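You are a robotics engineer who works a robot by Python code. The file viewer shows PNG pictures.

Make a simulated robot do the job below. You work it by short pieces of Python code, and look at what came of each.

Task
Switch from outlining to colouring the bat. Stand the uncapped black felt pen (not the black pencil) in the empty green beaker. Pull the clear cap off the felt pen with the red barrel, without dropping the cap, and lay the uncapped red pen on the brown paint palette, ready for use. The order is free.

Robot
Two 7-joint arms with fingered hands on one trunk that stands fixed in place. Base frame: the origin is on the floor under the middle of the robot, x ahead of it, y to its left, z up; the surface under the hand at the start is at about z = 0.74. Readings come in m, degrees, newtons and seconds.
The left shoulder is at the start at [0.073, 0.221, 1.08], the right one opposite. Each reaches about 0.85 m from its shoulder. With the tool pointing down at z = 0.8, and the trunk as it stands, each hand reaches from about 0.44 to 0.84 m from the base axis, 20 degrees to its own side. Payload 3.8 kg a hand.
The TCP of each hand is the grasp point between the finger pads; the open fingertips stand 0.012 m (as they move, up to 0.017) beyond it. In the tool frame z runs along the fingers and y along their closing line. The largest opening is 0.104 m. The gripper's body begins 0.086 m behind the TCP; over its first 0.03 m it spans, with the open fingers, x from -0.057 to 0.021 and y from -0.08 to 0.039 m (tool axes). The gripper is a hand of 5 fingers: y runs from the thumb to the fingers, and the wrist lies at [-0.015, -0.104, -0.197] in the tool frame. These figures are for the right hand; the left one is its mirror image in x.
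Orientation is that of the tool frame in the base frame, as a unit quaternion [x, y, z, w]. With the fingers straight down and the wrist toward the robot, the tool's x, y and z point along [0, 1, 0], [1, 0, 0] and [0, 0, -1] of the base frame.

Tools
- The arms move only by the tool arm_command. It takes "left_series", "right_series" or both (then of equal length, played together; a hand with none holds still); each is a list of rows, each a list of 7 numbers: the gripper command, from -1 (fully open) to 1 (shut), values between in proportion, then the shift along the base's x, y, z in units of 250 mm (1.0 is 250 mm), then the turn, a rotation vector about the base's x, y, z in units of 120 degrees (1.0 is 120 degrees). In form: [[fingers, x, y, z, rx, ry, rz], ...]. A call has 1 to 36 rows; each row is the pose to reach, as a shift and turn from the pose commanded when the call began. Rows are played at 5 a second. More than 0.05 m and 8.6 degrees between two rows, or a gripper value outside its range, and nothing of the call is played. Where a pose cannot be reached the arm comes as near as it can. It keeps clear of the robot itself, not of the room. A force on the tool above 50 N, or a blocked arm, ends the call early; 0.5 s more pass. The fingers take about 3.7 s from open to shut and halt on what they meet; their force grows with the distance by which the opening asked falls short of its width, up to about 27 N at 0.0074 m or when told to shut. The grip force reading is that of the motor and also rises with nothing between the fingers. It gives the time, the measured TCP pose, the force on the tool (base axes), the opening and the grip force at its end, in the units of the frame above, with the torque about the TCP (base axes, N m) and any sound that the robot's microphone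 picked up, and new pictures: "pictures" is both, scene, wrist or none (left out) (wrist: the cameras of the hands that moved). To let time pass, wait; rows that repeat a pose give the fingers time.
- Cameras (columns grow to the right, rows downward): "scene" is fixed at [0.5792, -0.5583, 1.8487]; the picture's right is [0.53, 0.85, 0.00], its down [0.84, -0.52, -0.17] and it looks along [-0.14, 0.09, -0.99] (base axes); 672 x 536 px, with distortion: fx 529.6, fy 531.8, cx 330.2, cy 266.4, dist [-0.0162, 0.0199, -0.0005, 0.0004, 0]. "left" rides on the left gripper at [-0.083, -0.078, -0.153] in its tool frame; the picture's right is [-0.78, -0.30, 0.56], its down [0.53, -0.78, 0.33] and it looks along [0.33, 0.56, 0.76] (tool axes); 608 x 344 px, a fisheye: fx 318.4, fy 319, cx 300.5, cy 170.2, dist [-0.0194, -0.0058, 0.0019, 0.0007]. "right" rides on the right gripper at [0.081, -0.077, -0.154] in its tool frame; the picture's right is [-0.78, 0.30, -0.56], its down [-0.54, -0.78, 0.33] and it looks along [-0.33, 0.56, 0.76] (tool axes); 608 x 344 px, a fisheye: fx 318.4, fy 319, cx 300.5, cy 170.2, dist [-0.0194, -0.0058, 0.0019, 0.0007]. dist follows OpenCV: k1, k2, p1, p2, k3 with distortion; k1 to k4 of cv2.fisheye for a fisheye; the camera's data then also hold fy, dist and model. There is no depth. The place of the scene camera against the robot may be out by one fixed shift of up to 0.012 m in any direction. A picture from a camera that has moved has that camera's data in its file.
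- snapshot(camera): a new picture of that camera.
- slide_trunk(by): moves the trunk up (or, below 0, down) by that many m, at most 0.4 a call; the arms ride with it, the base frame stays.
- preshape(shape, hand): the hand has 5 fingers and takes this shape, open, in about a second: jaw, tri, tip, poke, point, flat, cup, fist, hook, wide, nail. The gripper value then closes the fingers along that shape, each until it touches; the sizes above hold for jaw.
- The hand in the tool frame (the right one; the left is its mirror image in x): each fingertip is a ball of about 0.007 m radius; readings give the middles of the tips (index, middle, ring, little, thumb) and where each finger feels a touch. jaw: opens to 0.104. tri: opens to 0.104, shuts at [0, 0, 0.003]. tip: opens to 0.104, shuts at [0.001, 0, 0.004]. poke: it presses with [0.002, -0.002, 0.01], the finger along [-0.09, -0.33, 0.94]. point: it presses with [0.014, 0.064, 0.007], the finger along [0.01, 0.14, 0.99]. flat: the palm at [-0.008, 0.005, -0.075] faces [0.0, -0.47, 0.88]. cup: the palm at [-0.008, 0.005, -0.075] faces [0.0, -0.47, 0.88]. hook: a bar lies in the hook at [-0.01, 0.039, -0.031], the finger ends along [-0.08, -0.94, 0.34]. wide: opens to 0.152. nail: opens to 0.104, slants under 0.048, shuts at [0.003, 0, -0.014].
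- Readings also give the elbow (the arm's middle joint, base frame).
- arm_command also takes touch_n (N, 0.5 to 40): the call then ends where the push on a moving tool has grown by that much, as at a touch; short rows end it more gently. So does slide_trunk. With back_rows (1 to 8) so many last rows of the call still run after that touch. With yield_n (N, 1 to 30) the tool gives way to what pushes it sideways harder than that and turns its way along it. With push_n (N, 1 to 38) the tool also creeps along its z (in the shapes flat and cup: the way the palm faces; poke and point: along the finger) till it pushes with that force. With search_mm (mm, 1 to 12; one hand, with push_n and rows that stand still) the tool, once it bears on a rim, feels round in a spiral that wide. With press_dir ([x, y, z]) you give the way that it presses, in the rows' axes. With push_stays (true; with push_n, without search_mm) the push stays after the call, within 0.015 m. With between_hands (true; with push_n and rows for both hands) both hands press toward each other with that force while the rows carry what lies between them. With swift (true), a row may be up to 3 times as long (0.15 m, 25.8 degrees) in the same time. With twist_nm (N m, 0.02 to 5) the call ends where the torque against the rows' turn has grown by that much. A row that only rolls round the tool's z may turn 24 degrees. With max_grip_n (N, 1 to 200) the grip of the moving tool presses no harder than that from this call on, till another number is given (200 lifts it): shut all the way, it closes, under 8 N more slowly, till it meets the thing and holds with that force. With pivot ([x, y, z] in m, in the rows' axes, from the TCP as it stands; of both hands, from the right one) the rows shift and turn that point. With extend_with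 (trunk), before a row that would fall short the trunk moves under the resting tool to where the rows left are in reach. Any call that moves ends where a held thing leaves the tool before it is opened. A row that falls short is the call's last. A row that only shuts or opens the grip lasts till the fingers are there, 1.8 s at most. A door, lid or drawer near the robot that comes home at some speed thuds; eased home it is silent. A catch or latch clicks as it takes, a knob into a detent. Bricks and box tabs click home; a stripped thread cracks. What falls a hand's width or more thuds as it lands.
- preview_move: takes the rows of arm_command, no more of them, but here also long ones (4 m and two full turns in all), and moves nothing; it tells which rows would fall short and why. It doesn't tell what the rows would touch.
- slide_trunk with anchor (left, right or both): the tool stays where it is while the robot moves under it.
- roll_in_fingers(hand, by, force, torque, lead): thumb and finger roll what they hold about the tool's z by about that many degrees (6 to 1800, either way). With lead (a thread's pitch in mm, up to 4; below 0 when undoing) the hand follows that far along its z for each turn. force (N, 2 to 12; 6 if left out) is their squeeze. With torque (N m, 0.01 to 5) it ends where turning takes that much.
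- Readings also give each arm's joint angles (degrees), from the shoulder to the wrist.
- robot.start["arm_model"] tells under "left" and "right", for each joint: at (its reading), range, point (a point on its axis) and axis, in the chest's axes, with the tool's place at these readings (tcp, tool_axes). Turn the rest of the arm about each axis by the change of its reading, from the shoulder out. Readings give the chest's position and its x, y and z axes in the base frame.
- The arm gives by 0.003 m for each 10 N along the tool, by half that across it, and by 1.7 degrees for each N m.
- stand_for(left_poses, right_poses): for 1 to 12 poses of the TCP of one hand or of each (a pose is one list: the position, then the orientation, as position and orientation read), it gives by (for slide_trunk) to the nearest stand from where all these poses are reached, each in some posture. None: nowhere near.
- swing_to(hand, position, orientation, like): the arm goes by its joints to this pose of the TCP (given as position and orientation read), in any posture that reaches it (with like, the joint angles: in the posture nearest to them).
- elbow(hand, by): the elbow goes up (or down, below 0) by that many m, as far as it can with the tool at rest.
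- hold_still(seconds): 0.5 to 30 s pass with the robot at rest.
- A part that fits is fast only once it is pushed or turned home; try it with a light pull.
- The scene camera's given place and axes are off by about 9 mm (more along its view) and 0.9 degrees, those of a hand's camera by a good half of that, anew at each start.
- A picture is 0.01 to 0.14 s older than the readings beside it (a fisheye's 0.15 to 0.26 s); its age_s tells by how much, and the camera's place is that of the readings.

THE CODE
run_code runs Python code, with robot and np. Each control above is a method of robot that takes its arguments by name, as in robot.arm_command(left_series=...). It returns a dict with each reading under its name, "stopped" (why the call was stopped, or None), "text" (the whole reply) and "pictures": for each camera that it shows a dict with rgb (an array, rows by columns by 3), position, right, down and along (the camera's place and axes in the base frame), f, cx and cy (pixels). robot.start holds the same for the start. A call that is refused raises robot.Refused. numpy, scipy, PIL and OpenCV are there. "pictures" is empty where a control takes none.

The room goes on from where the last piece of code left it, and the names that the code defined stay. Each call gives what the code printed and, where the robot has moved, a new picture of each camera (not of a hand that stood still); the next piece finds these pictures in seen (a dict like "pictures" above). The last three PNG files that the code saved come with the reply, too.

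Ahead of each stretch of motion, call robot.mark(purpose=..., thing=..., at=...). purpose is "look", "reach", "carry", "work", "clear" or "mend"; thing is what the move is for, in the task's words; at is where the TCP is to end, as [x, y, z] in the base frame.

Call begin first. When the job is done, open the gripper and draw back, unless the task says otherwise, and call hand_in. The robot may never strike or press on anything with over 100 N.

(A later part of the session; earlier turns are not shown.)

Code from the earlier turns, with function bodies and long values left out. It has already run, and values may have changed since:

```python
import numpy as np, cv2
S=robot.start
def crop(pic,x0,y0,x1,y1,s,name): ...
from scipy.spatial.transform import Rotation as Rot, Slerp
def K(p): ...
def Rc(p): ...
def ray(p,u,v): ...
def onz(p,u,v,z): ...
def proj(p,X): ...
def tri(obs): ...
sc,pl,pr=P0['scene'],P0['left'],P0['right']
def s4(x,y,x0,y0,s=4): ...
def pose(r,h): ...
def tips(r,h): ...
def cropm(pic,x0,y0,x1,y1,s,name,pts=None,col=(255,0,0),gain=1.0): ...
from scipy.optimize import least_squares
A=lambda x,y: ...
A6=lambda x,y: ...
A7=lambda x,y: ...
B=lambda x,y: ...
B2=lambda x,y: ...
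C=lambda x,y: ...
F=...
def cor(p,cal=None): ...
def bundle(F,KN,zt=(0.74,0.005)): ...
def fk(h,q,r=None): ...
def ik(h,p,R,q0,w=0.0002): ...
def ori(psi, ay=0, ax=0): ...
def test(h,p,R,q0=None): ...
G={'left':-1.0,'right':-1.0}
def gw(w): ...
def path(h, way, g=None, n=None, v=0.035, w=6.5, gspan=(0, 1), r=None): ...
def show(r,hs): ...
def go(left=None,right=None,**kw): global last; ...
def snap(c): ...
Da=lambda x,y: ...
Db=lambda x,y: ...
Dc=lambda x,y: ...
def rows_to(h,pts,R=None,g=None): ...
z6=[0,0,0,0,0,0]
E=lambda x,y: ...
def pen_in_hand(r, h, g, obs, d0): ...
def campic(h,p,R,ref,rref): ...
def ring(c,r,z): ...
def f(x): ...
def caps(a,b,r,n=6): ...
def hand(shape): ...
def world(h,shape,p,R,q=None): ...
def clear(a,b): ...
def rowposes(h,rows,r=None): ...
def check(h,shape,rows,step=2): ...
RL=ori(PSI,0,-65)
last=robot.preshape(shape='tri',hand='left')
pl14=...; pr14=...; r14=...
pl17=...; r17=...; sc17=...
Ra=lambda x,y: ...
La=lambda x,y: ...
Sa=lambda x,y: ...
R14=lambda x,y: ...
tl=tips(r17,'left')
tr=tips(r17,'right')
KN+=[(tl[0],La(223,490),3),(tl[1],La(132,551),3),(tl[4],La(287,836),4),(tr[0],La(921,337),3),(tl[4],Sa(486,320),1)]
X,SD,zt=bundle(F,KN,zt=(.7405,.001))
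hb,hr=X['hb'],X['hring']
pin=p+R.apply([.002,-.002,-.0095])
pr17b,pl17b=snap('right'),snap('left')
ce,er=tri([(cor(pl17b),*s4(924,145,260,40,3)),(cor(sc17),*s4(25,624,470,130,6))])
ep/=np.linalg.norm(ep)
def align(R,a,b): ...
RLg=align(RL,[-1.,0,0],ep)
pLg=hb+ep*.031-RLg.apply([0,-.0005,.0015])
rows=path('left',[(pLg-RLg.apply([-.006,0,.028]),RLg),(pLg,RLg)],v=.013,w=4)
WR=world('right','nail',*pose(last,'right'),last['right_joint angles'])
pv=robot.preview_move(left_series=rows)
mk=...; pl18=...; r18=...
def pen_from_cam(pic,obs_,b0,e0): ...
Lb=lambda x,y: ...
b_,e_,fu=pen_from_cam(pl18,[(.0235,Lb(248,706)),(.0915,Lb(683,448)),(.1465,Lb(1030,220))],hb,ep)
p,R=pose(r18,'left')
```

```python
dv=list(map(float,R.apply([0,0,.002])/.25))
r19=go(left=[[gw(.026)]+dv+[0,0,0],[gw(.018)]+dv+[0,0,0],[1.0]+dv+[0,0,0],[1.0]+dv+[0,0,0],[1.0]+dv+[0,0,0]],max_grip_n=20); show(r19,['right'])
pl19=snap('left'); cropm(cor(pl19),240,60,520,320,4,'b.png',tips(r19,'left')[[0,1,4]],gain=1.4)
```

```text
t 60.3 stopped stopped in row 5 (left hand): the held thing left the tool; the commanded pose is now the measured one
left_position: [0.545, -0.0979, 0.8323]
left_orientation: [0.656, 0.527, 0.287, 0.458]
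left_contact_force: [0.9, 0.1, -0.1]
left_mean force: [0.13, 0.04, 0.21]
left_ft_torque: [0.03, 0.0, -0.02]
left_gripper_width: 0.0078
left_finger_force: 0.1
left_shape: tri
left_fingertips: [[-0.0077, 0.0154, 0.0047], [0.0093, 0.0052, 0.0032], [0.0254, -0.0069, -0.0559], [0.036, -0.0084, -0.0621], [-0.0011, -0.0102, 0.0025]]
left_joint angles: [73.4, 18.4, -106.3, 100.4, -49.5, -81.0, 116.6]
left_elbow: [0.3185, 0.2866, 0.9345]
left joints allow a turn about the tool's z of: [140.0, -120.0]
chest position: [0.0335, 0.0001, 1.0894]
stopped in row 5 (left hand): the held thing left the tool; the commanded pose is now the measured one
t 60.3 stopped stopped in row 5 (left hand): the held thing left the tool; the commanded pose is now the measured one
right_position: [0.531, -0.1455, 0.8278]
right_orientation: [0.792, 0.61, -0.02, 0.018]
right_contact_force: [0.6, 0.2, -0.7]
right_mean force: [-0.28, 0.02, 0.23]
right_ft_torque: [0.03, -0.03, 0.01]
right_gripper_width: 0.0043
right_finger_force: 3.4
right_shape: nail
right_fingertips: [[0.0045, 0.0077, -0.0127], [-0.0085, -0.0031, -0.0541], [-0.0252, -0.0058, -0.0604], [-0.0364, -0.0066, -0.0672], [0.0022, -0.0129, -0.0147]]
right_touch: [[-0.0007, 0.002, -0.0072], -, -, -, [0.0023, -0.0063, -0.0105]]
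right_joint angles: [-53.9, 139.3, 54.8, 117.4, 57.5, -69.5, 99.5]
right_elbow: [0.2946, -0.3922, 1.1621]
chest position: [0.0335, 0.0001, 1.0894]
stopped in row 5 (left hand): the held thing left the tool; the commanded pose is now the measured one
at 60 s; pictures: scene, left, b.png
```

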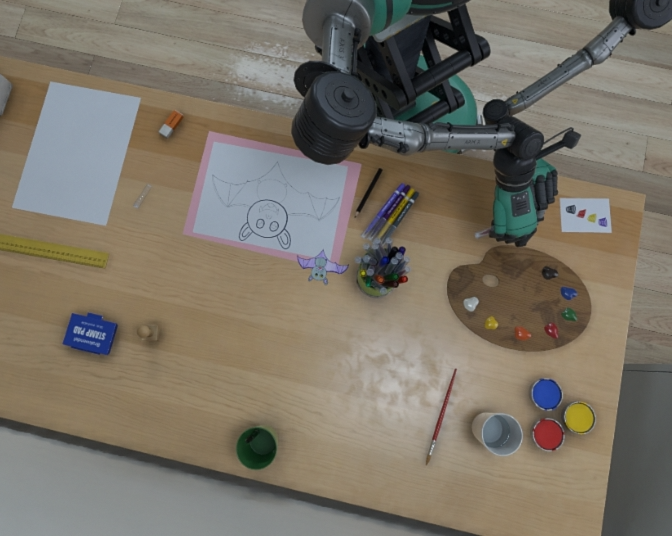

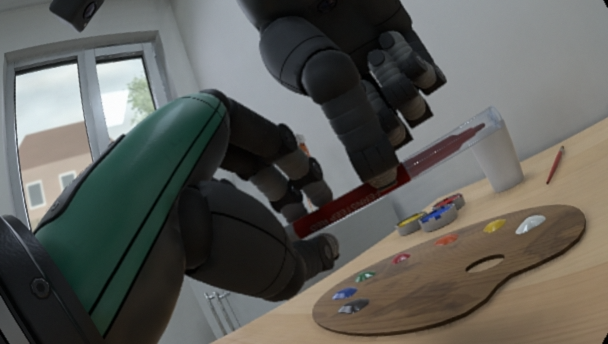

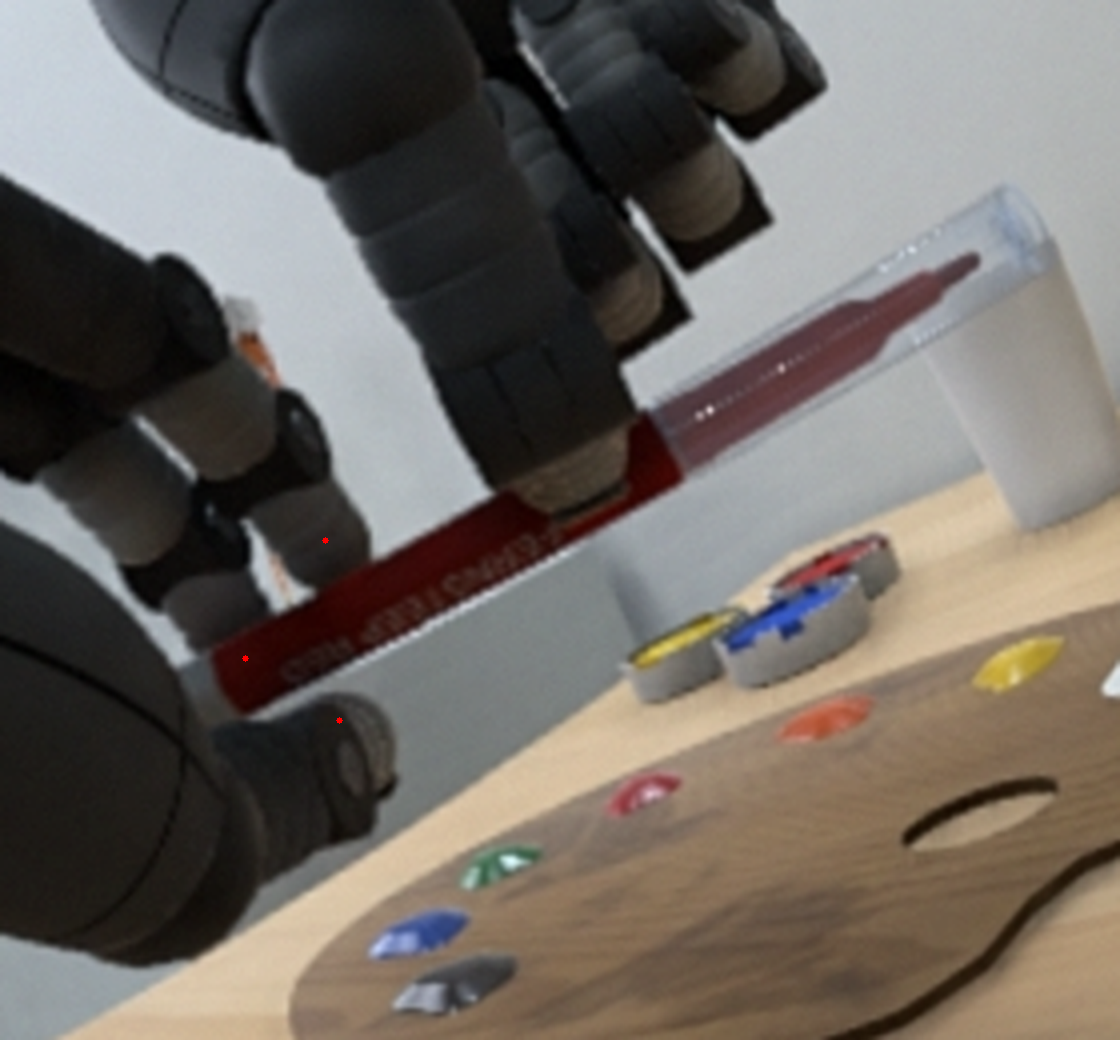

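```python
rs=robot.snapshot(camera='left'); print(rs['text'])
pl19=snap('left'); pr19=snap('right'); sc19=snap('scene')
b_,e_,fu=pen_from_cam(pl19,[(.0262,Lb(228,682)),(.092,Lb(668,440)),(.147,Lb(1030,224))],hb,ep)
p,R=pose(r19,'left'); print(fu); print('cam',R.inv().apply(b_+e_*.033-p),R.inv().apply(e_))
mk=np.vstack([tips(r19,'left')[[0,1,4]]]+[hb+ep*s for s in (0,.024,.05,.092,.147)])
cropm(cor(pr19),100,60,380,300,4,'a.png',mk,gain=1.3); cropm(cor(pl19),260,160,380,290,8,'b.png',mk,gain=2.2); cropm(cor(sc19),470,150,590,270,7,'c.png',mk,gain=1.3)
```

```text
taken
[ 0.3413 -0.0834 -0.3918  0.5813  0.1213 -0.5288  0.8276 -0.3227 -1.6389]
cam [ 0.0032  0.0003 -0.002 ] [-0.9986 -0.031   0.0423]
at 60 s; pictures: a.png, b.png, c.png
```

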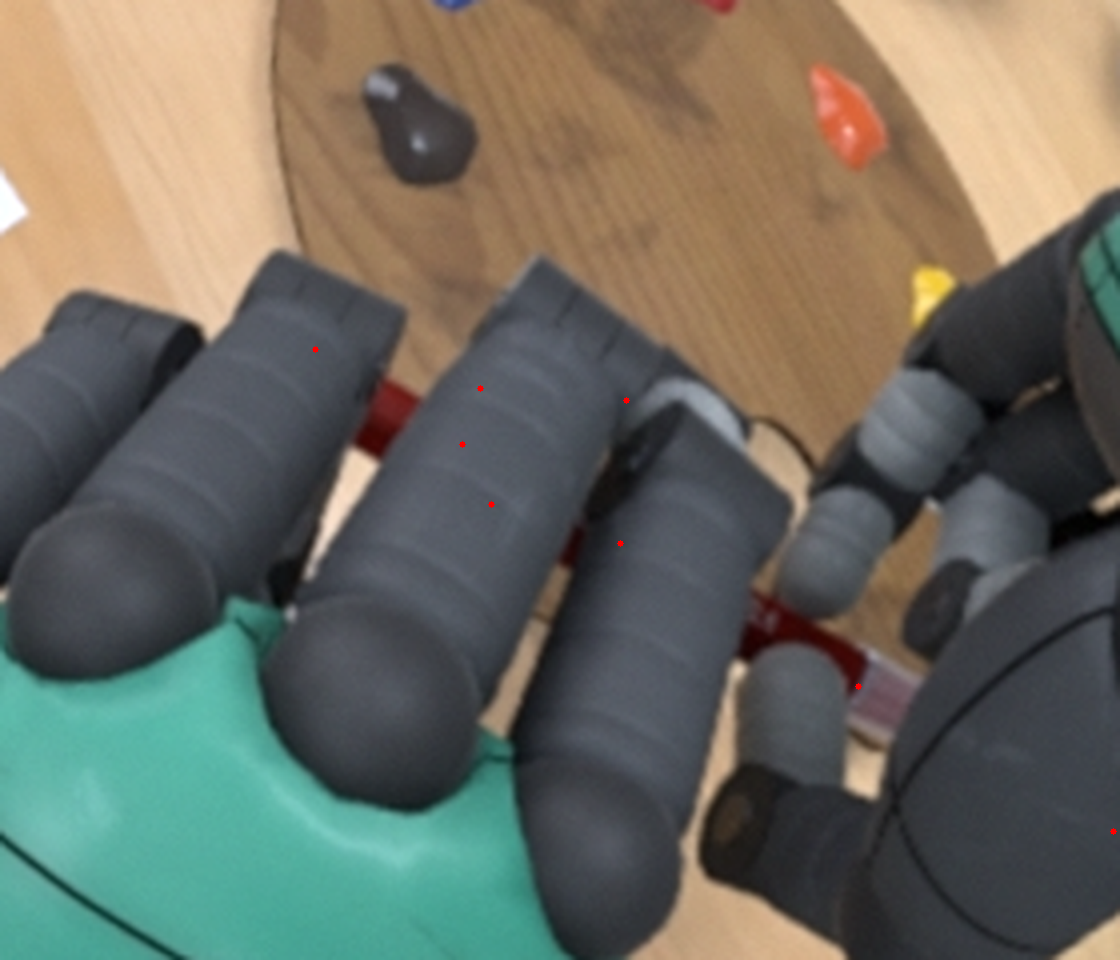

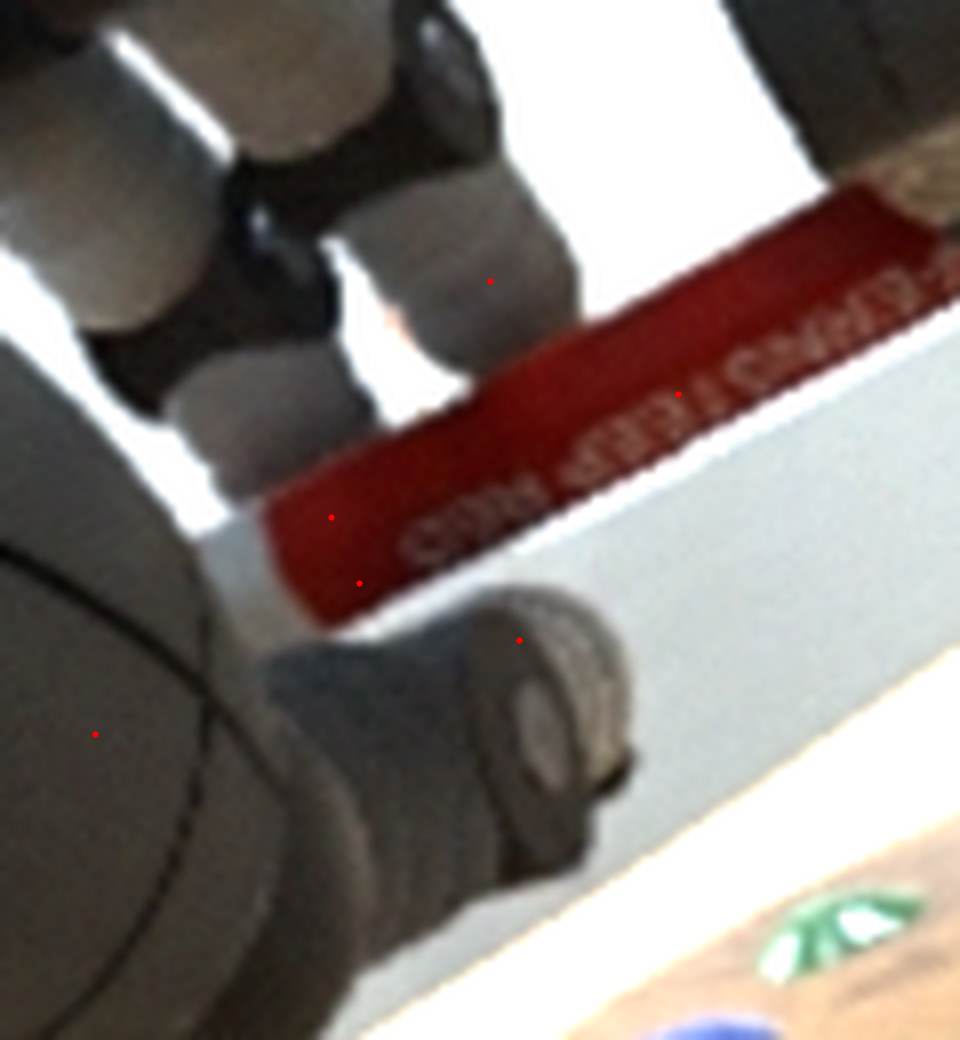

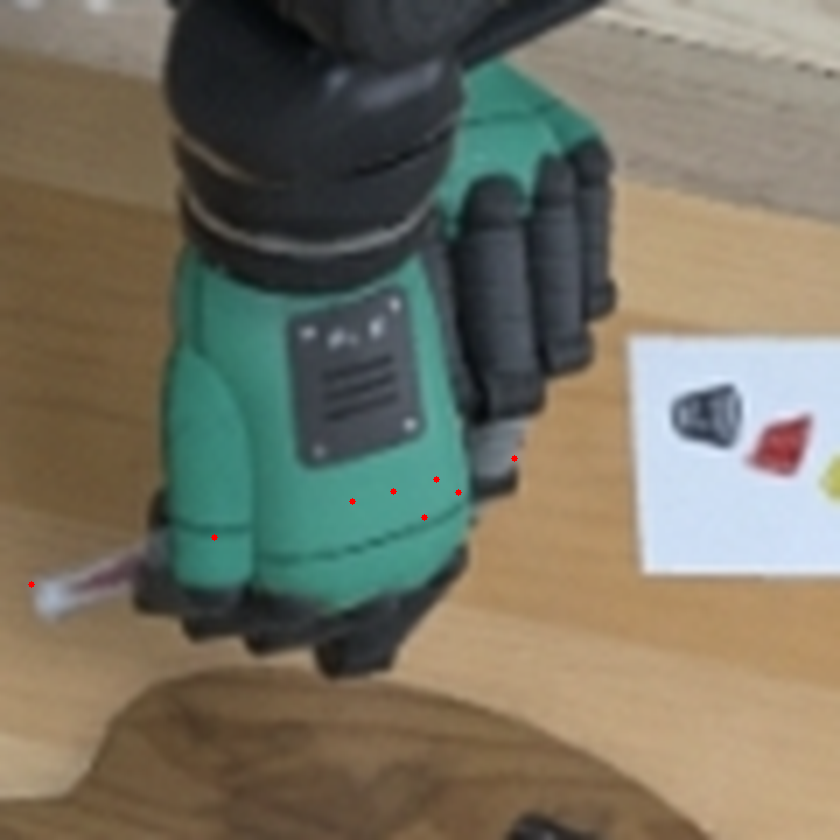

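```python
last=r20=robot.hold_still(seconds=0.5); show(r20,['left','right'])
pl20=snap('left'); cropm(cor(pl20),260,160,380,290,8,'b.png',tips(r20,'left')[[0,1,4]],gain=2.2); cropm(cor(pl20),240,60,520,320,4,'a.png',None,gain=1.4)
```

```text
t 60.8 stopped None
left_position: [0.5451, -0.0978, 0.8323]
left_orientation: [0.656, 0.527, 0.287, 0.458]
left_contact_force: [0.5, 0.4, 0.7]
left_mean force: [0.28, -0.23, 0.13]
left_ft_torque: [0.0, 0.01, -0.03]
left_gripper_width: 0.0006
left_finger_force: 4.5
left_shape: tri
left_fingertips: [[-0.009, 0.0081, 0.005], [0.0091, 0.0062, 0.0041], [0.0251, -0.0065, -0.0551], [0.0358, -0.0079, -0.0615], [0.0004, -0.0122, 0.0036]]
left_joint angles: [73.4, 18.4, -106.3, 100.4, -49.5, -81.0, 116.6]
left_elbow: [0.3185, 0.2866, 0.9345]
right_position: [0.531, -0.1454, 0.8278]
right_orientation: [0.792, 0.61, -0.02, 0.018]
right_contact_force: [0.1, 0.0, -0.6]
right_mean force: [-0.07, 0.01, 0.09]
right_ft_torque: [-0.02, 0.0, 0.01]
right_gripper_width: 0.0043
right_finger_force: 3.0
right_shape: nail
right_fingertips: [[0.0045, 0.0077, -0.0127], [-0.0085, -0.0031, -0.0541], [-0.0252, -0.0058, -0.0604], [-0.0364, -0.0066, -0.0672], [0.0022, -0.0129, -0.0147]]
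right_touch: [[0.0001, 0.0022, -0.0093], -, -, -, [0.0021, -0.0069, -0.0107]]
right_joint angles: [-53.9, 139.3, 54.8, 117.4, 57.5, -69.5, 99.5]
right_elbow: [0.2946, -0.3922, 1.1621]
chest position: [0.0335, 0.0001, 1.0894]
at 61 s; pictures: scene, left, b.png, a.png
```

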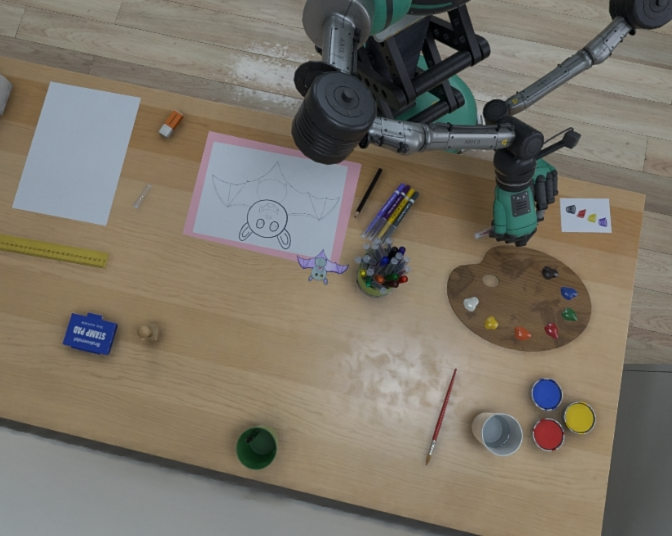

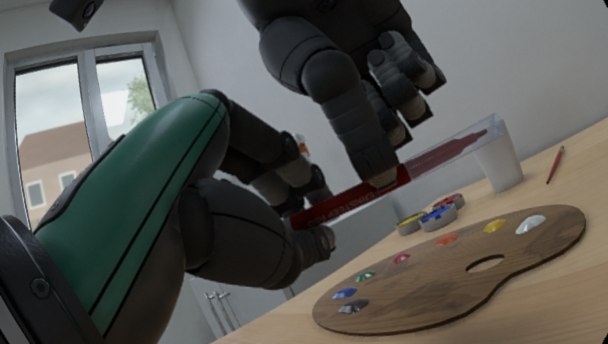

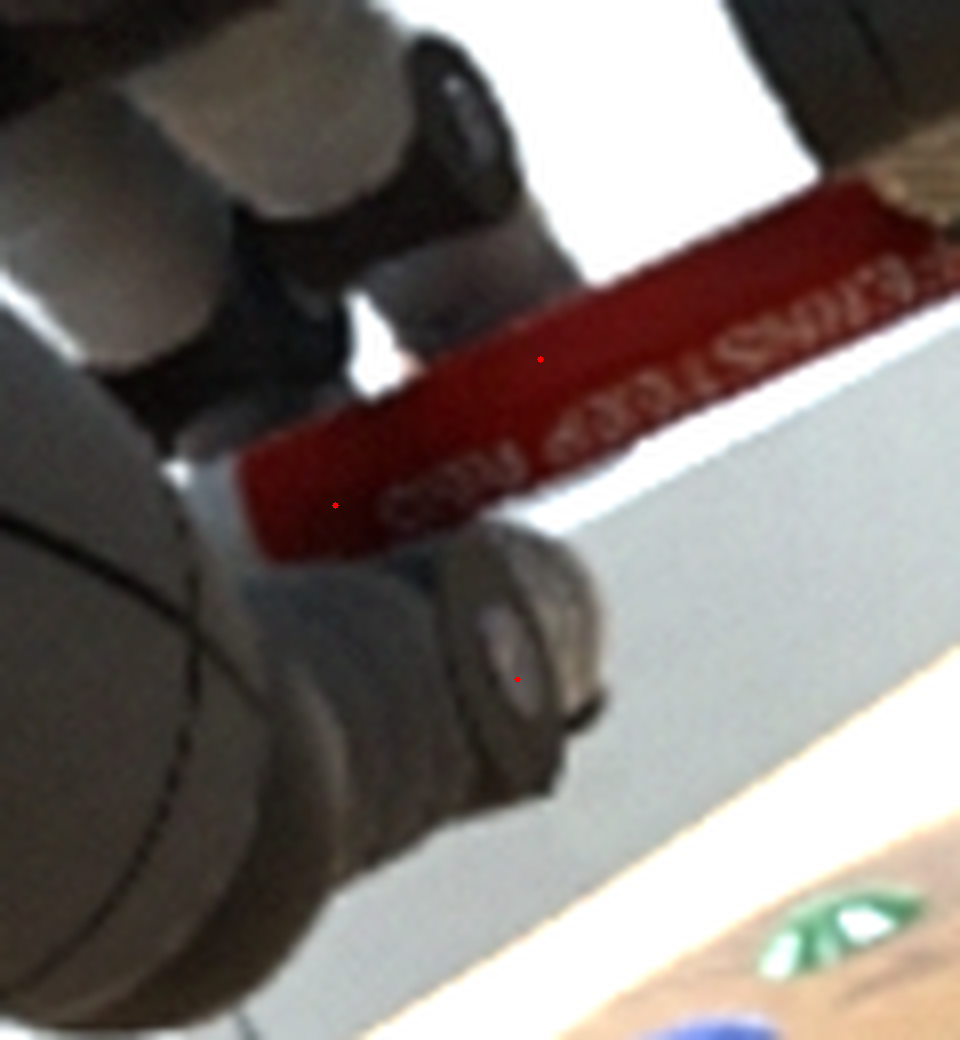

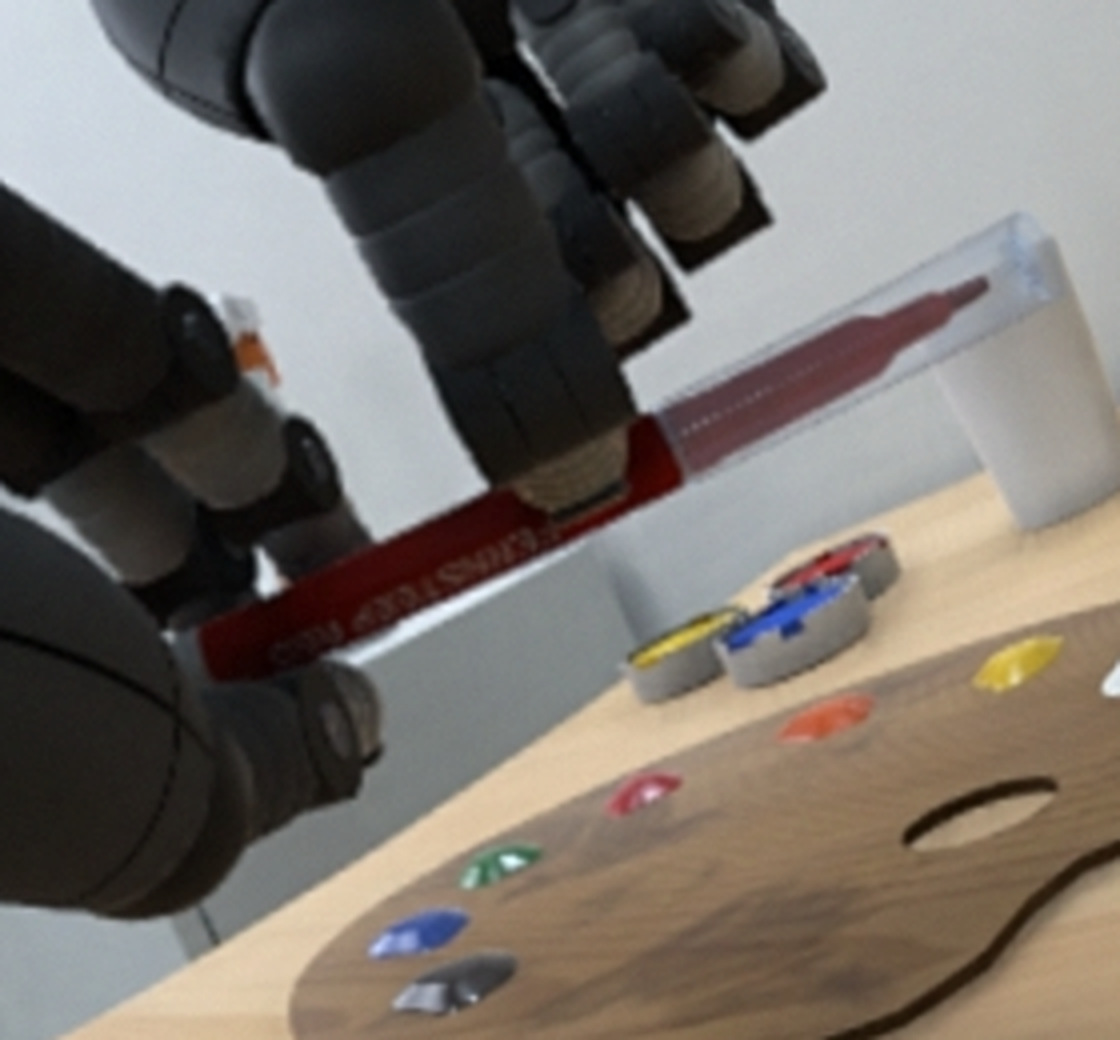

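```python
p,R=pose(last,'left')
b_,e_,fu=pen_from_cam(pl20,[(.0262,Lb(206,655)),(.092,Lb(668,446)),(.147,Lb(1043,253))],hb,ep); print('cam',R.inv().apply(b_+e_*.033-p),R.inv().apply(e_),fu)
robot.mark(purpose='mend',thing='red barrel (grip anew with the left nails)',at=list(map(float,p+R.apply([0,0,.004]))))
g=gw(.03); rows=[[g]+z6]*2+[[g]+list(map(float,R.apply([0,0,-z])/.25))+[0,0,0] for z in (.005,.014,.023,.029)]
r21=go(left=rows)
last=r22=robot.preshape(shape='nail',hand='left'); G['left']=-1.0; show(r22,['left','right'])
pr22,pl22,sc22=snap('right'),snap('left'),snap('scene')
mk=np.vstack([tips(r22,'left')[[0,4]],tips(r22,'right')[[0,4]]]+[hb+ep*s for s in (0,.024,.092,.147)])
cropm(cor(pr22),100,60,380,300,4,'a.png',mk,gain=1.3); cropm(cor(pl22),240,60,520,320,4,'b.png',mk,gain=1.4); cropm(cor(sc22),470,150,590,270,7,'c.png',mk,gain=1.3)
```

```text
cam [ 0.0031  0.0029 -0.0051] [-0.993  -0.0883  0.0783] [ 0.7241  0.5429 -0.9355 -0.0433  0.3223 -0.4697  1.1416 -0.2654 -3.8777]
t 63.0 stopped None
left_position: [0.5196, -0.0888, 0.8445]
left_orientation: [0.657, 0.527, 0.286, 0.457]
left_contact_force: [-0.4, -0.2, -0.5]
left_ft_torque: [0.02, 0.01, 0.01]
left_gripper_width: 0.0293
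left_finger_force: 0.1
left_shape: tri
left_fingertips: [[-0.0082, 0.0218, 0.0037], [0.0087, 0.0229, 0.004], [0.0251, -0.0065, -0.0551], [0.0363, -0.0079, -0.0624], [-0.0004, -0.0229, 0.0024]]
left_joint angles: [72.9, 21.1, -106.4, 107.2, -50.3, -83.7, 113.2]
left_elbow: [0.3123, 0.2987, 0.9335]
left joints allow a turn about the tool's z of: [150.0, -130.0]
chest position: [0.0334, 0.0002, 1.0894]
t 63.9 stopped None
left_position: [0.5199, -0.0888, 0.8443]
left_orientation: [0.656, 0.527, 0.286, 0.458]
left_contact_force: [0.8, -0.1, 0.5]
left_ft_torque: [-0.02, 0.03, -0.01]
left_gripper_width: 0.0971
left_finger_force: 0.0
left_shape: nail
left_fingertips: [[-0.0005, 0.0581, 0.0017], [0.0098, -0.0045, -0.0427], [0.0251, -0.0065, -0.0551], [0.0363, -0.0079, -0.0624], [0.0002, -0.0579, 0.0017]]
left_joint angles: [72.9, 21.1, -106.4, 107.1, -50.3, -83.7, 113.3]
left_elbow: [0.3123, 0.2987, 0.9335]
right_position: [0.531, -0.1454, 0.8278]
right_orientation: [0.792, 0.61, -0.02, 0.018]
right_contact_force: [0.5, 0.4, 0.0]
right_ft_torque: [-0.01, 0.0, -0.02]
right_gripper_width: 0.0043
right_finger_force: 2.7
right_shape: nail
right_fingertips: [[0.0045, 0.0077, -0.0127], [-0.0085, -0.0031, -0.0541], [-0.0252, -0.0058, -0.0604], [-0.0364, -0.0066, -0.0672], [0.0022, -0.0129, -0.0147]]
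right_touch: [[0.0003, 0.0016, -0.0079], -, -, -, [0.0025, -0.0066, -0.0115]]
right_joint angles: [-53.9, 139.3, 54.8, 117.4, 57.5, -69.5, 99.5]
right_elbow: [0.2946, -0.3922, 1.1621]
chest position: [0.0335, 0.0001, 1.0894]
at 64 s; pictures: scene, left, a.png, b.png, c.png
```

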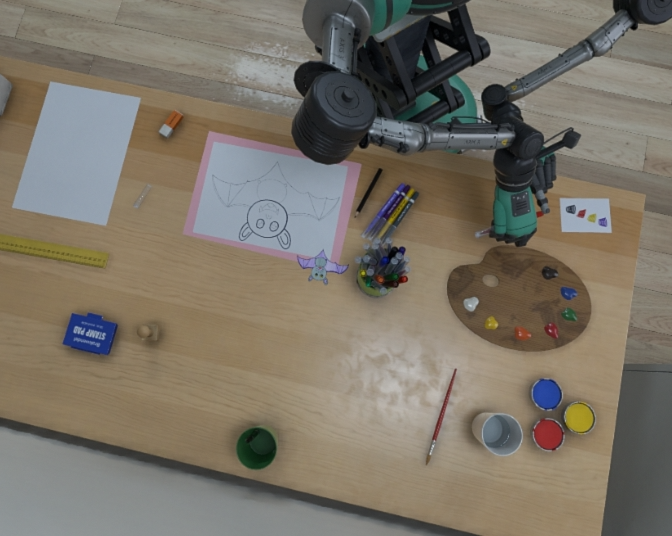

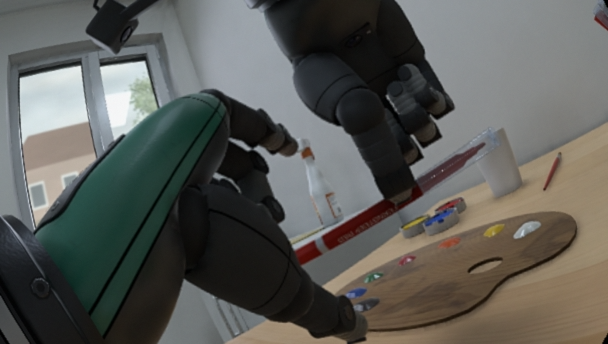

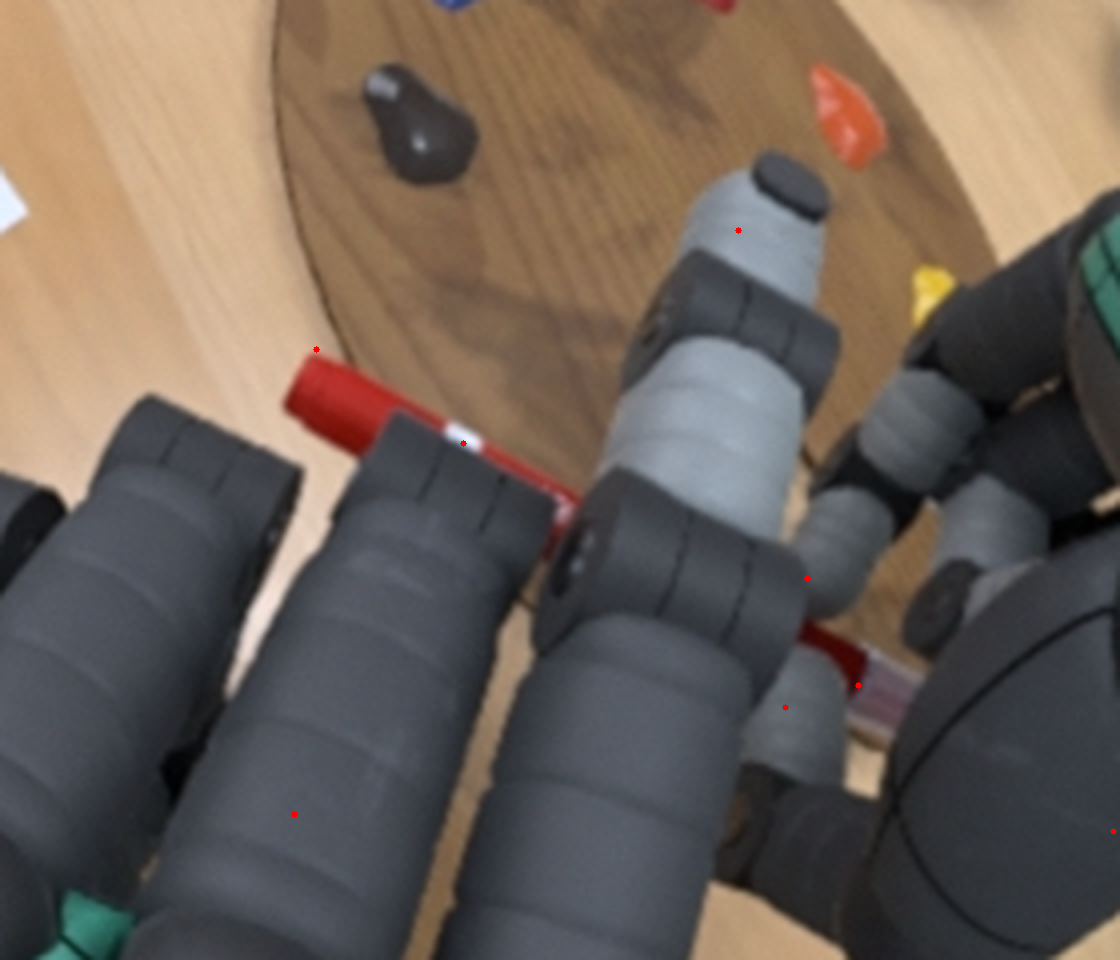

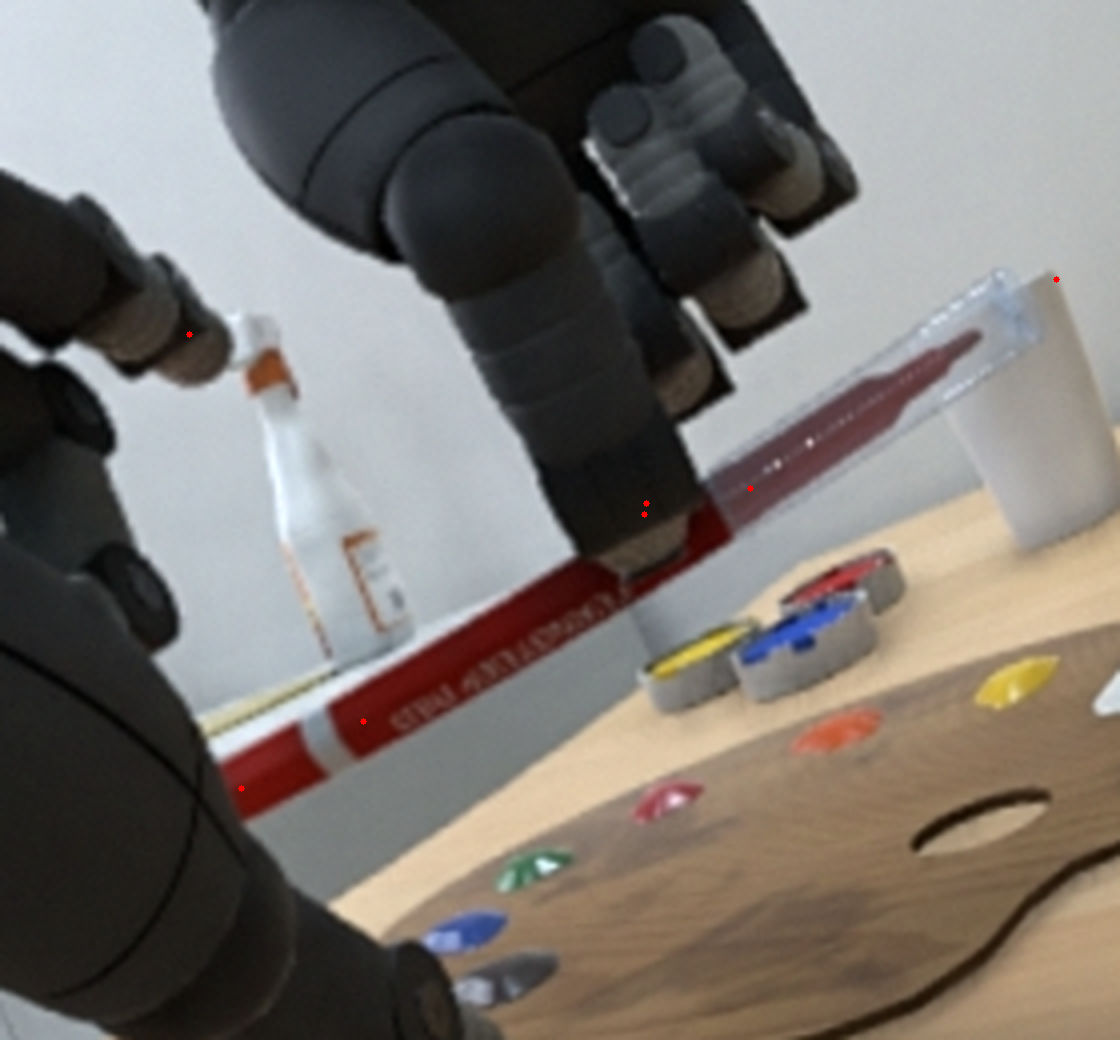

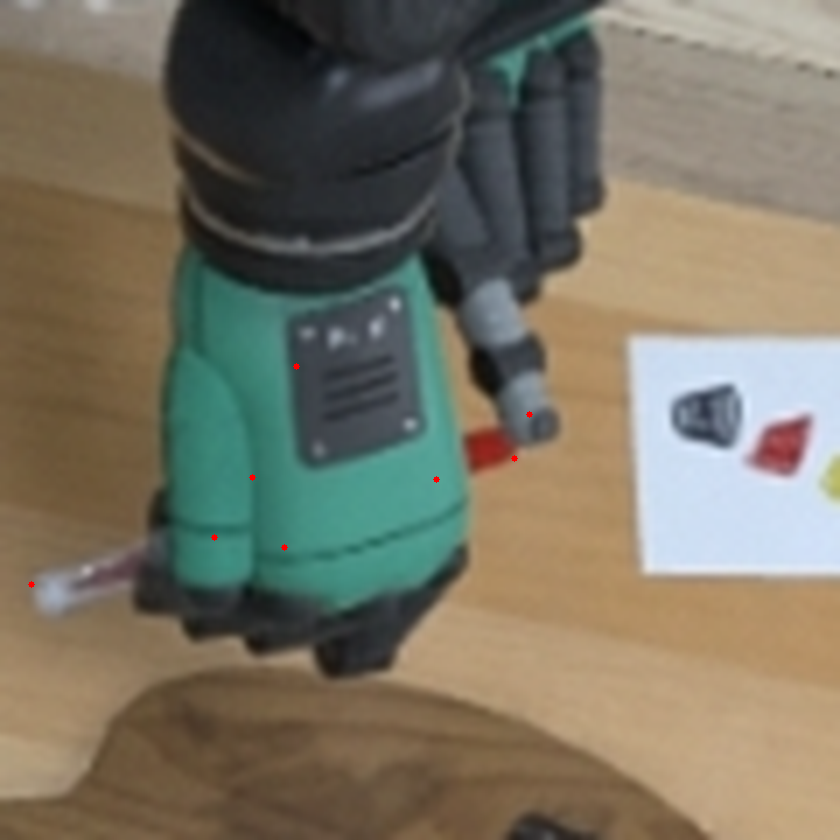

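```python
def fitpen(obs_,b0,e0,pinch=None):
    def f(x):
        d_=x[3:6]/np.linalg.norm(x[3:6]); o=[[(np.linalg.norm(x[3:6])-1)*100],x[6:9]/.003,x[9:12]/.002]
        for pic,s,uv in obs_:
            off=x[6:9] if pic['cam']=='left' else (x[9:12] if pic['cam']=='scene' else 0)
            o.append((proj(cor(pic),x[:3]+d_*s+off)[0]-uv)/.6)
        if pinch is not None: v=pinch-x[:3]; o.append((v-d_*(v@d_))/.0015)
        return np.concatenate(o)
    o=least_squares(f,np.r_[b0,e0,np.zeros(6)],x_scale=.01); print('cost',o.cost,'left off',o.x[6:9],'scene off',o.x[9:12]); return o.x[:3],o.x[3:6]/np.linalg.norm(o.x[3:6]),o.x[6:9]
Rb_=lambda x,y:np.array(s4(x,y,100,60,4)); Sb=lambda x,y:np.array(s4(x,y,470,150,7))
pR_,RR_=pose(last,'right'); pin=pR_+RR_.apply([.002,-.002,-.009])
hb2,ep2,offL=fitpen([(pr22,0,Rb_(298,380)),(pr22,.092,Rb_(856,678)),(sc22,.147,Sb(33,604)),(pl22,.024,Lb(326,741)),(pl22,.092,Lb(716,509)),(pl22,.147,Lb(1020,303))],hb,ep,pin)
print(hb2,ep2,'in right',RR_.inv().apply(hb2+ep2*.079-pR_),RR_.inv().apply(-ep2))
p,R=pose(last,'left'); print('offL in tool',R.inv().apply(offL))
dL=np.array([-.994,.02,.10]); dL/=np.linalg.norm(dL); gL=np.array([-.003,-.002,-.0105])
RLg=align(R,dL,ep2); pLg=hb2+offL+ep2*.036-RLg.apply(gL)
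rows=path('left',[(pLg,RLg)],n=9)
for r_ in rows: r_[0]=gw(.022)
WR=world('right','nail',*pose(last,'right'),last['right_joint angles']); print(clear(WR,world('left','nail',pLg-offL,RLg)))
pv=robot.preview_move(left_series=rows); print(len(rows),pv['text'])
if pv['text'].startswith('every') and clear(WR,world('left','nail',pLg-offL,RLg))[0]>.005:
    r23=go(left=rows); show(r23,['right'])
    pr23,pl23,sc23=snap('right'),snap('left'),snap('scene')
    mk=np.vstack([tips(r23,'left')[[0,4]]]+[hb2+offL+ep2*s for s in (0,.024,.092,.147)])
    cropm(cor(pr23),100,60,380,300,4,'a.png',mk-offL,gain=1.3); cropm(cor(pl23),240,60,520,320,4,'b.png',mk,gain=1.6); cropm(cor(sc23),470,150,590,270,7,'c.png',mk-offL,gain=1.3)
```

```text
cost 3.769084759956808 left off [0.0012 0.0054 0.0002] scene off [-0.0001 -0.0008 -0.0003]
[ 0.548  -0.0667  0.8267] [-0.2142 -0.9709  0.1073] in right [ 0.0016 -0.0004 -0.0074] [ 0.9977 -0.0411  0.0537]
offL in tool [ 0.0055  0.0006 -0.0007]
(0.0086, 43, 57)
9 every row is in reach
left fingertips at the last pose, as now bent (base frame): [[0.579, -0.099, 0.881], [0.513, -0.073, 0.843], [0.51, -0.055, 0.842], [0.507, -0.042, 0.842], [0.528, -0.097, 0.775]]
t 66.5 stopped None
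left_position: [0.5508, -0.0989, 0.8297]
left_orientation: [0.659, 0.521, 0.275, 0.468]
left_contact_force: [-0.5, -0.3, -0.7]
left_ft_torque: [0.0, 0.02, 0.0]
left_gripper_width: 0.02
left_finger_force: 0.1
left_shape: nail
left_fingertips: [[-0.0025, 0.0158, -0.0129], [0.0079, -0.0052, -0.0475], [0.0252, -0.0082, -0.0558], [0.0373, -0.0069, -0.0623], [-0.0023, -0.0178, -0.0152]]
left_joint angles: [73.4, 18.9, -106.3, 98.9, -50.5, -78.7, 119.5]
left_elbow: [0.3168, 0.2916, 0.9328]
left joints allow a turn about the tool's z of: [140.0, -120.0]
chest position: [0.0336, 0.0001, 1.0893]
t 66.5 stopped None
right_position: [0.531, -0.1455, 0.8278]
right_orientation: [0.792, 0.61, -0.02, 0.018]
right_contact_force: [-0.2, 0.0, -0.2]
right_ft_torque: [-0.01, -0.04, -0.03]
right_gripper_width: 0.0043
right_finger_force: 2.6
right_shape: nail
right_fingertips: [[0.0045, 0.0077, -0.0127], [-0.0085, -0.0031, -0.0541], [-0.0252, -0.0058, -0.0604], [-0.0364, -0.0066, -0.0672], [0.0022, -0.0129, -0.0147]]
right_touch: [[0.0, 0.0013, -0.0081], -, -, -, [0.0024, -0.0076, -0.0111]]
right_joint angles: [-53.9, 139.3, 54.8, 117.5, 57.5, -69.5, 99.5]
right_elbow: [0.2946, -0.3922, 1.1621]
chest position: [0.0336, 0.0001, 1.0893]
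at 66 s; pictures: scene, left, a.png, b.png, c.png
```

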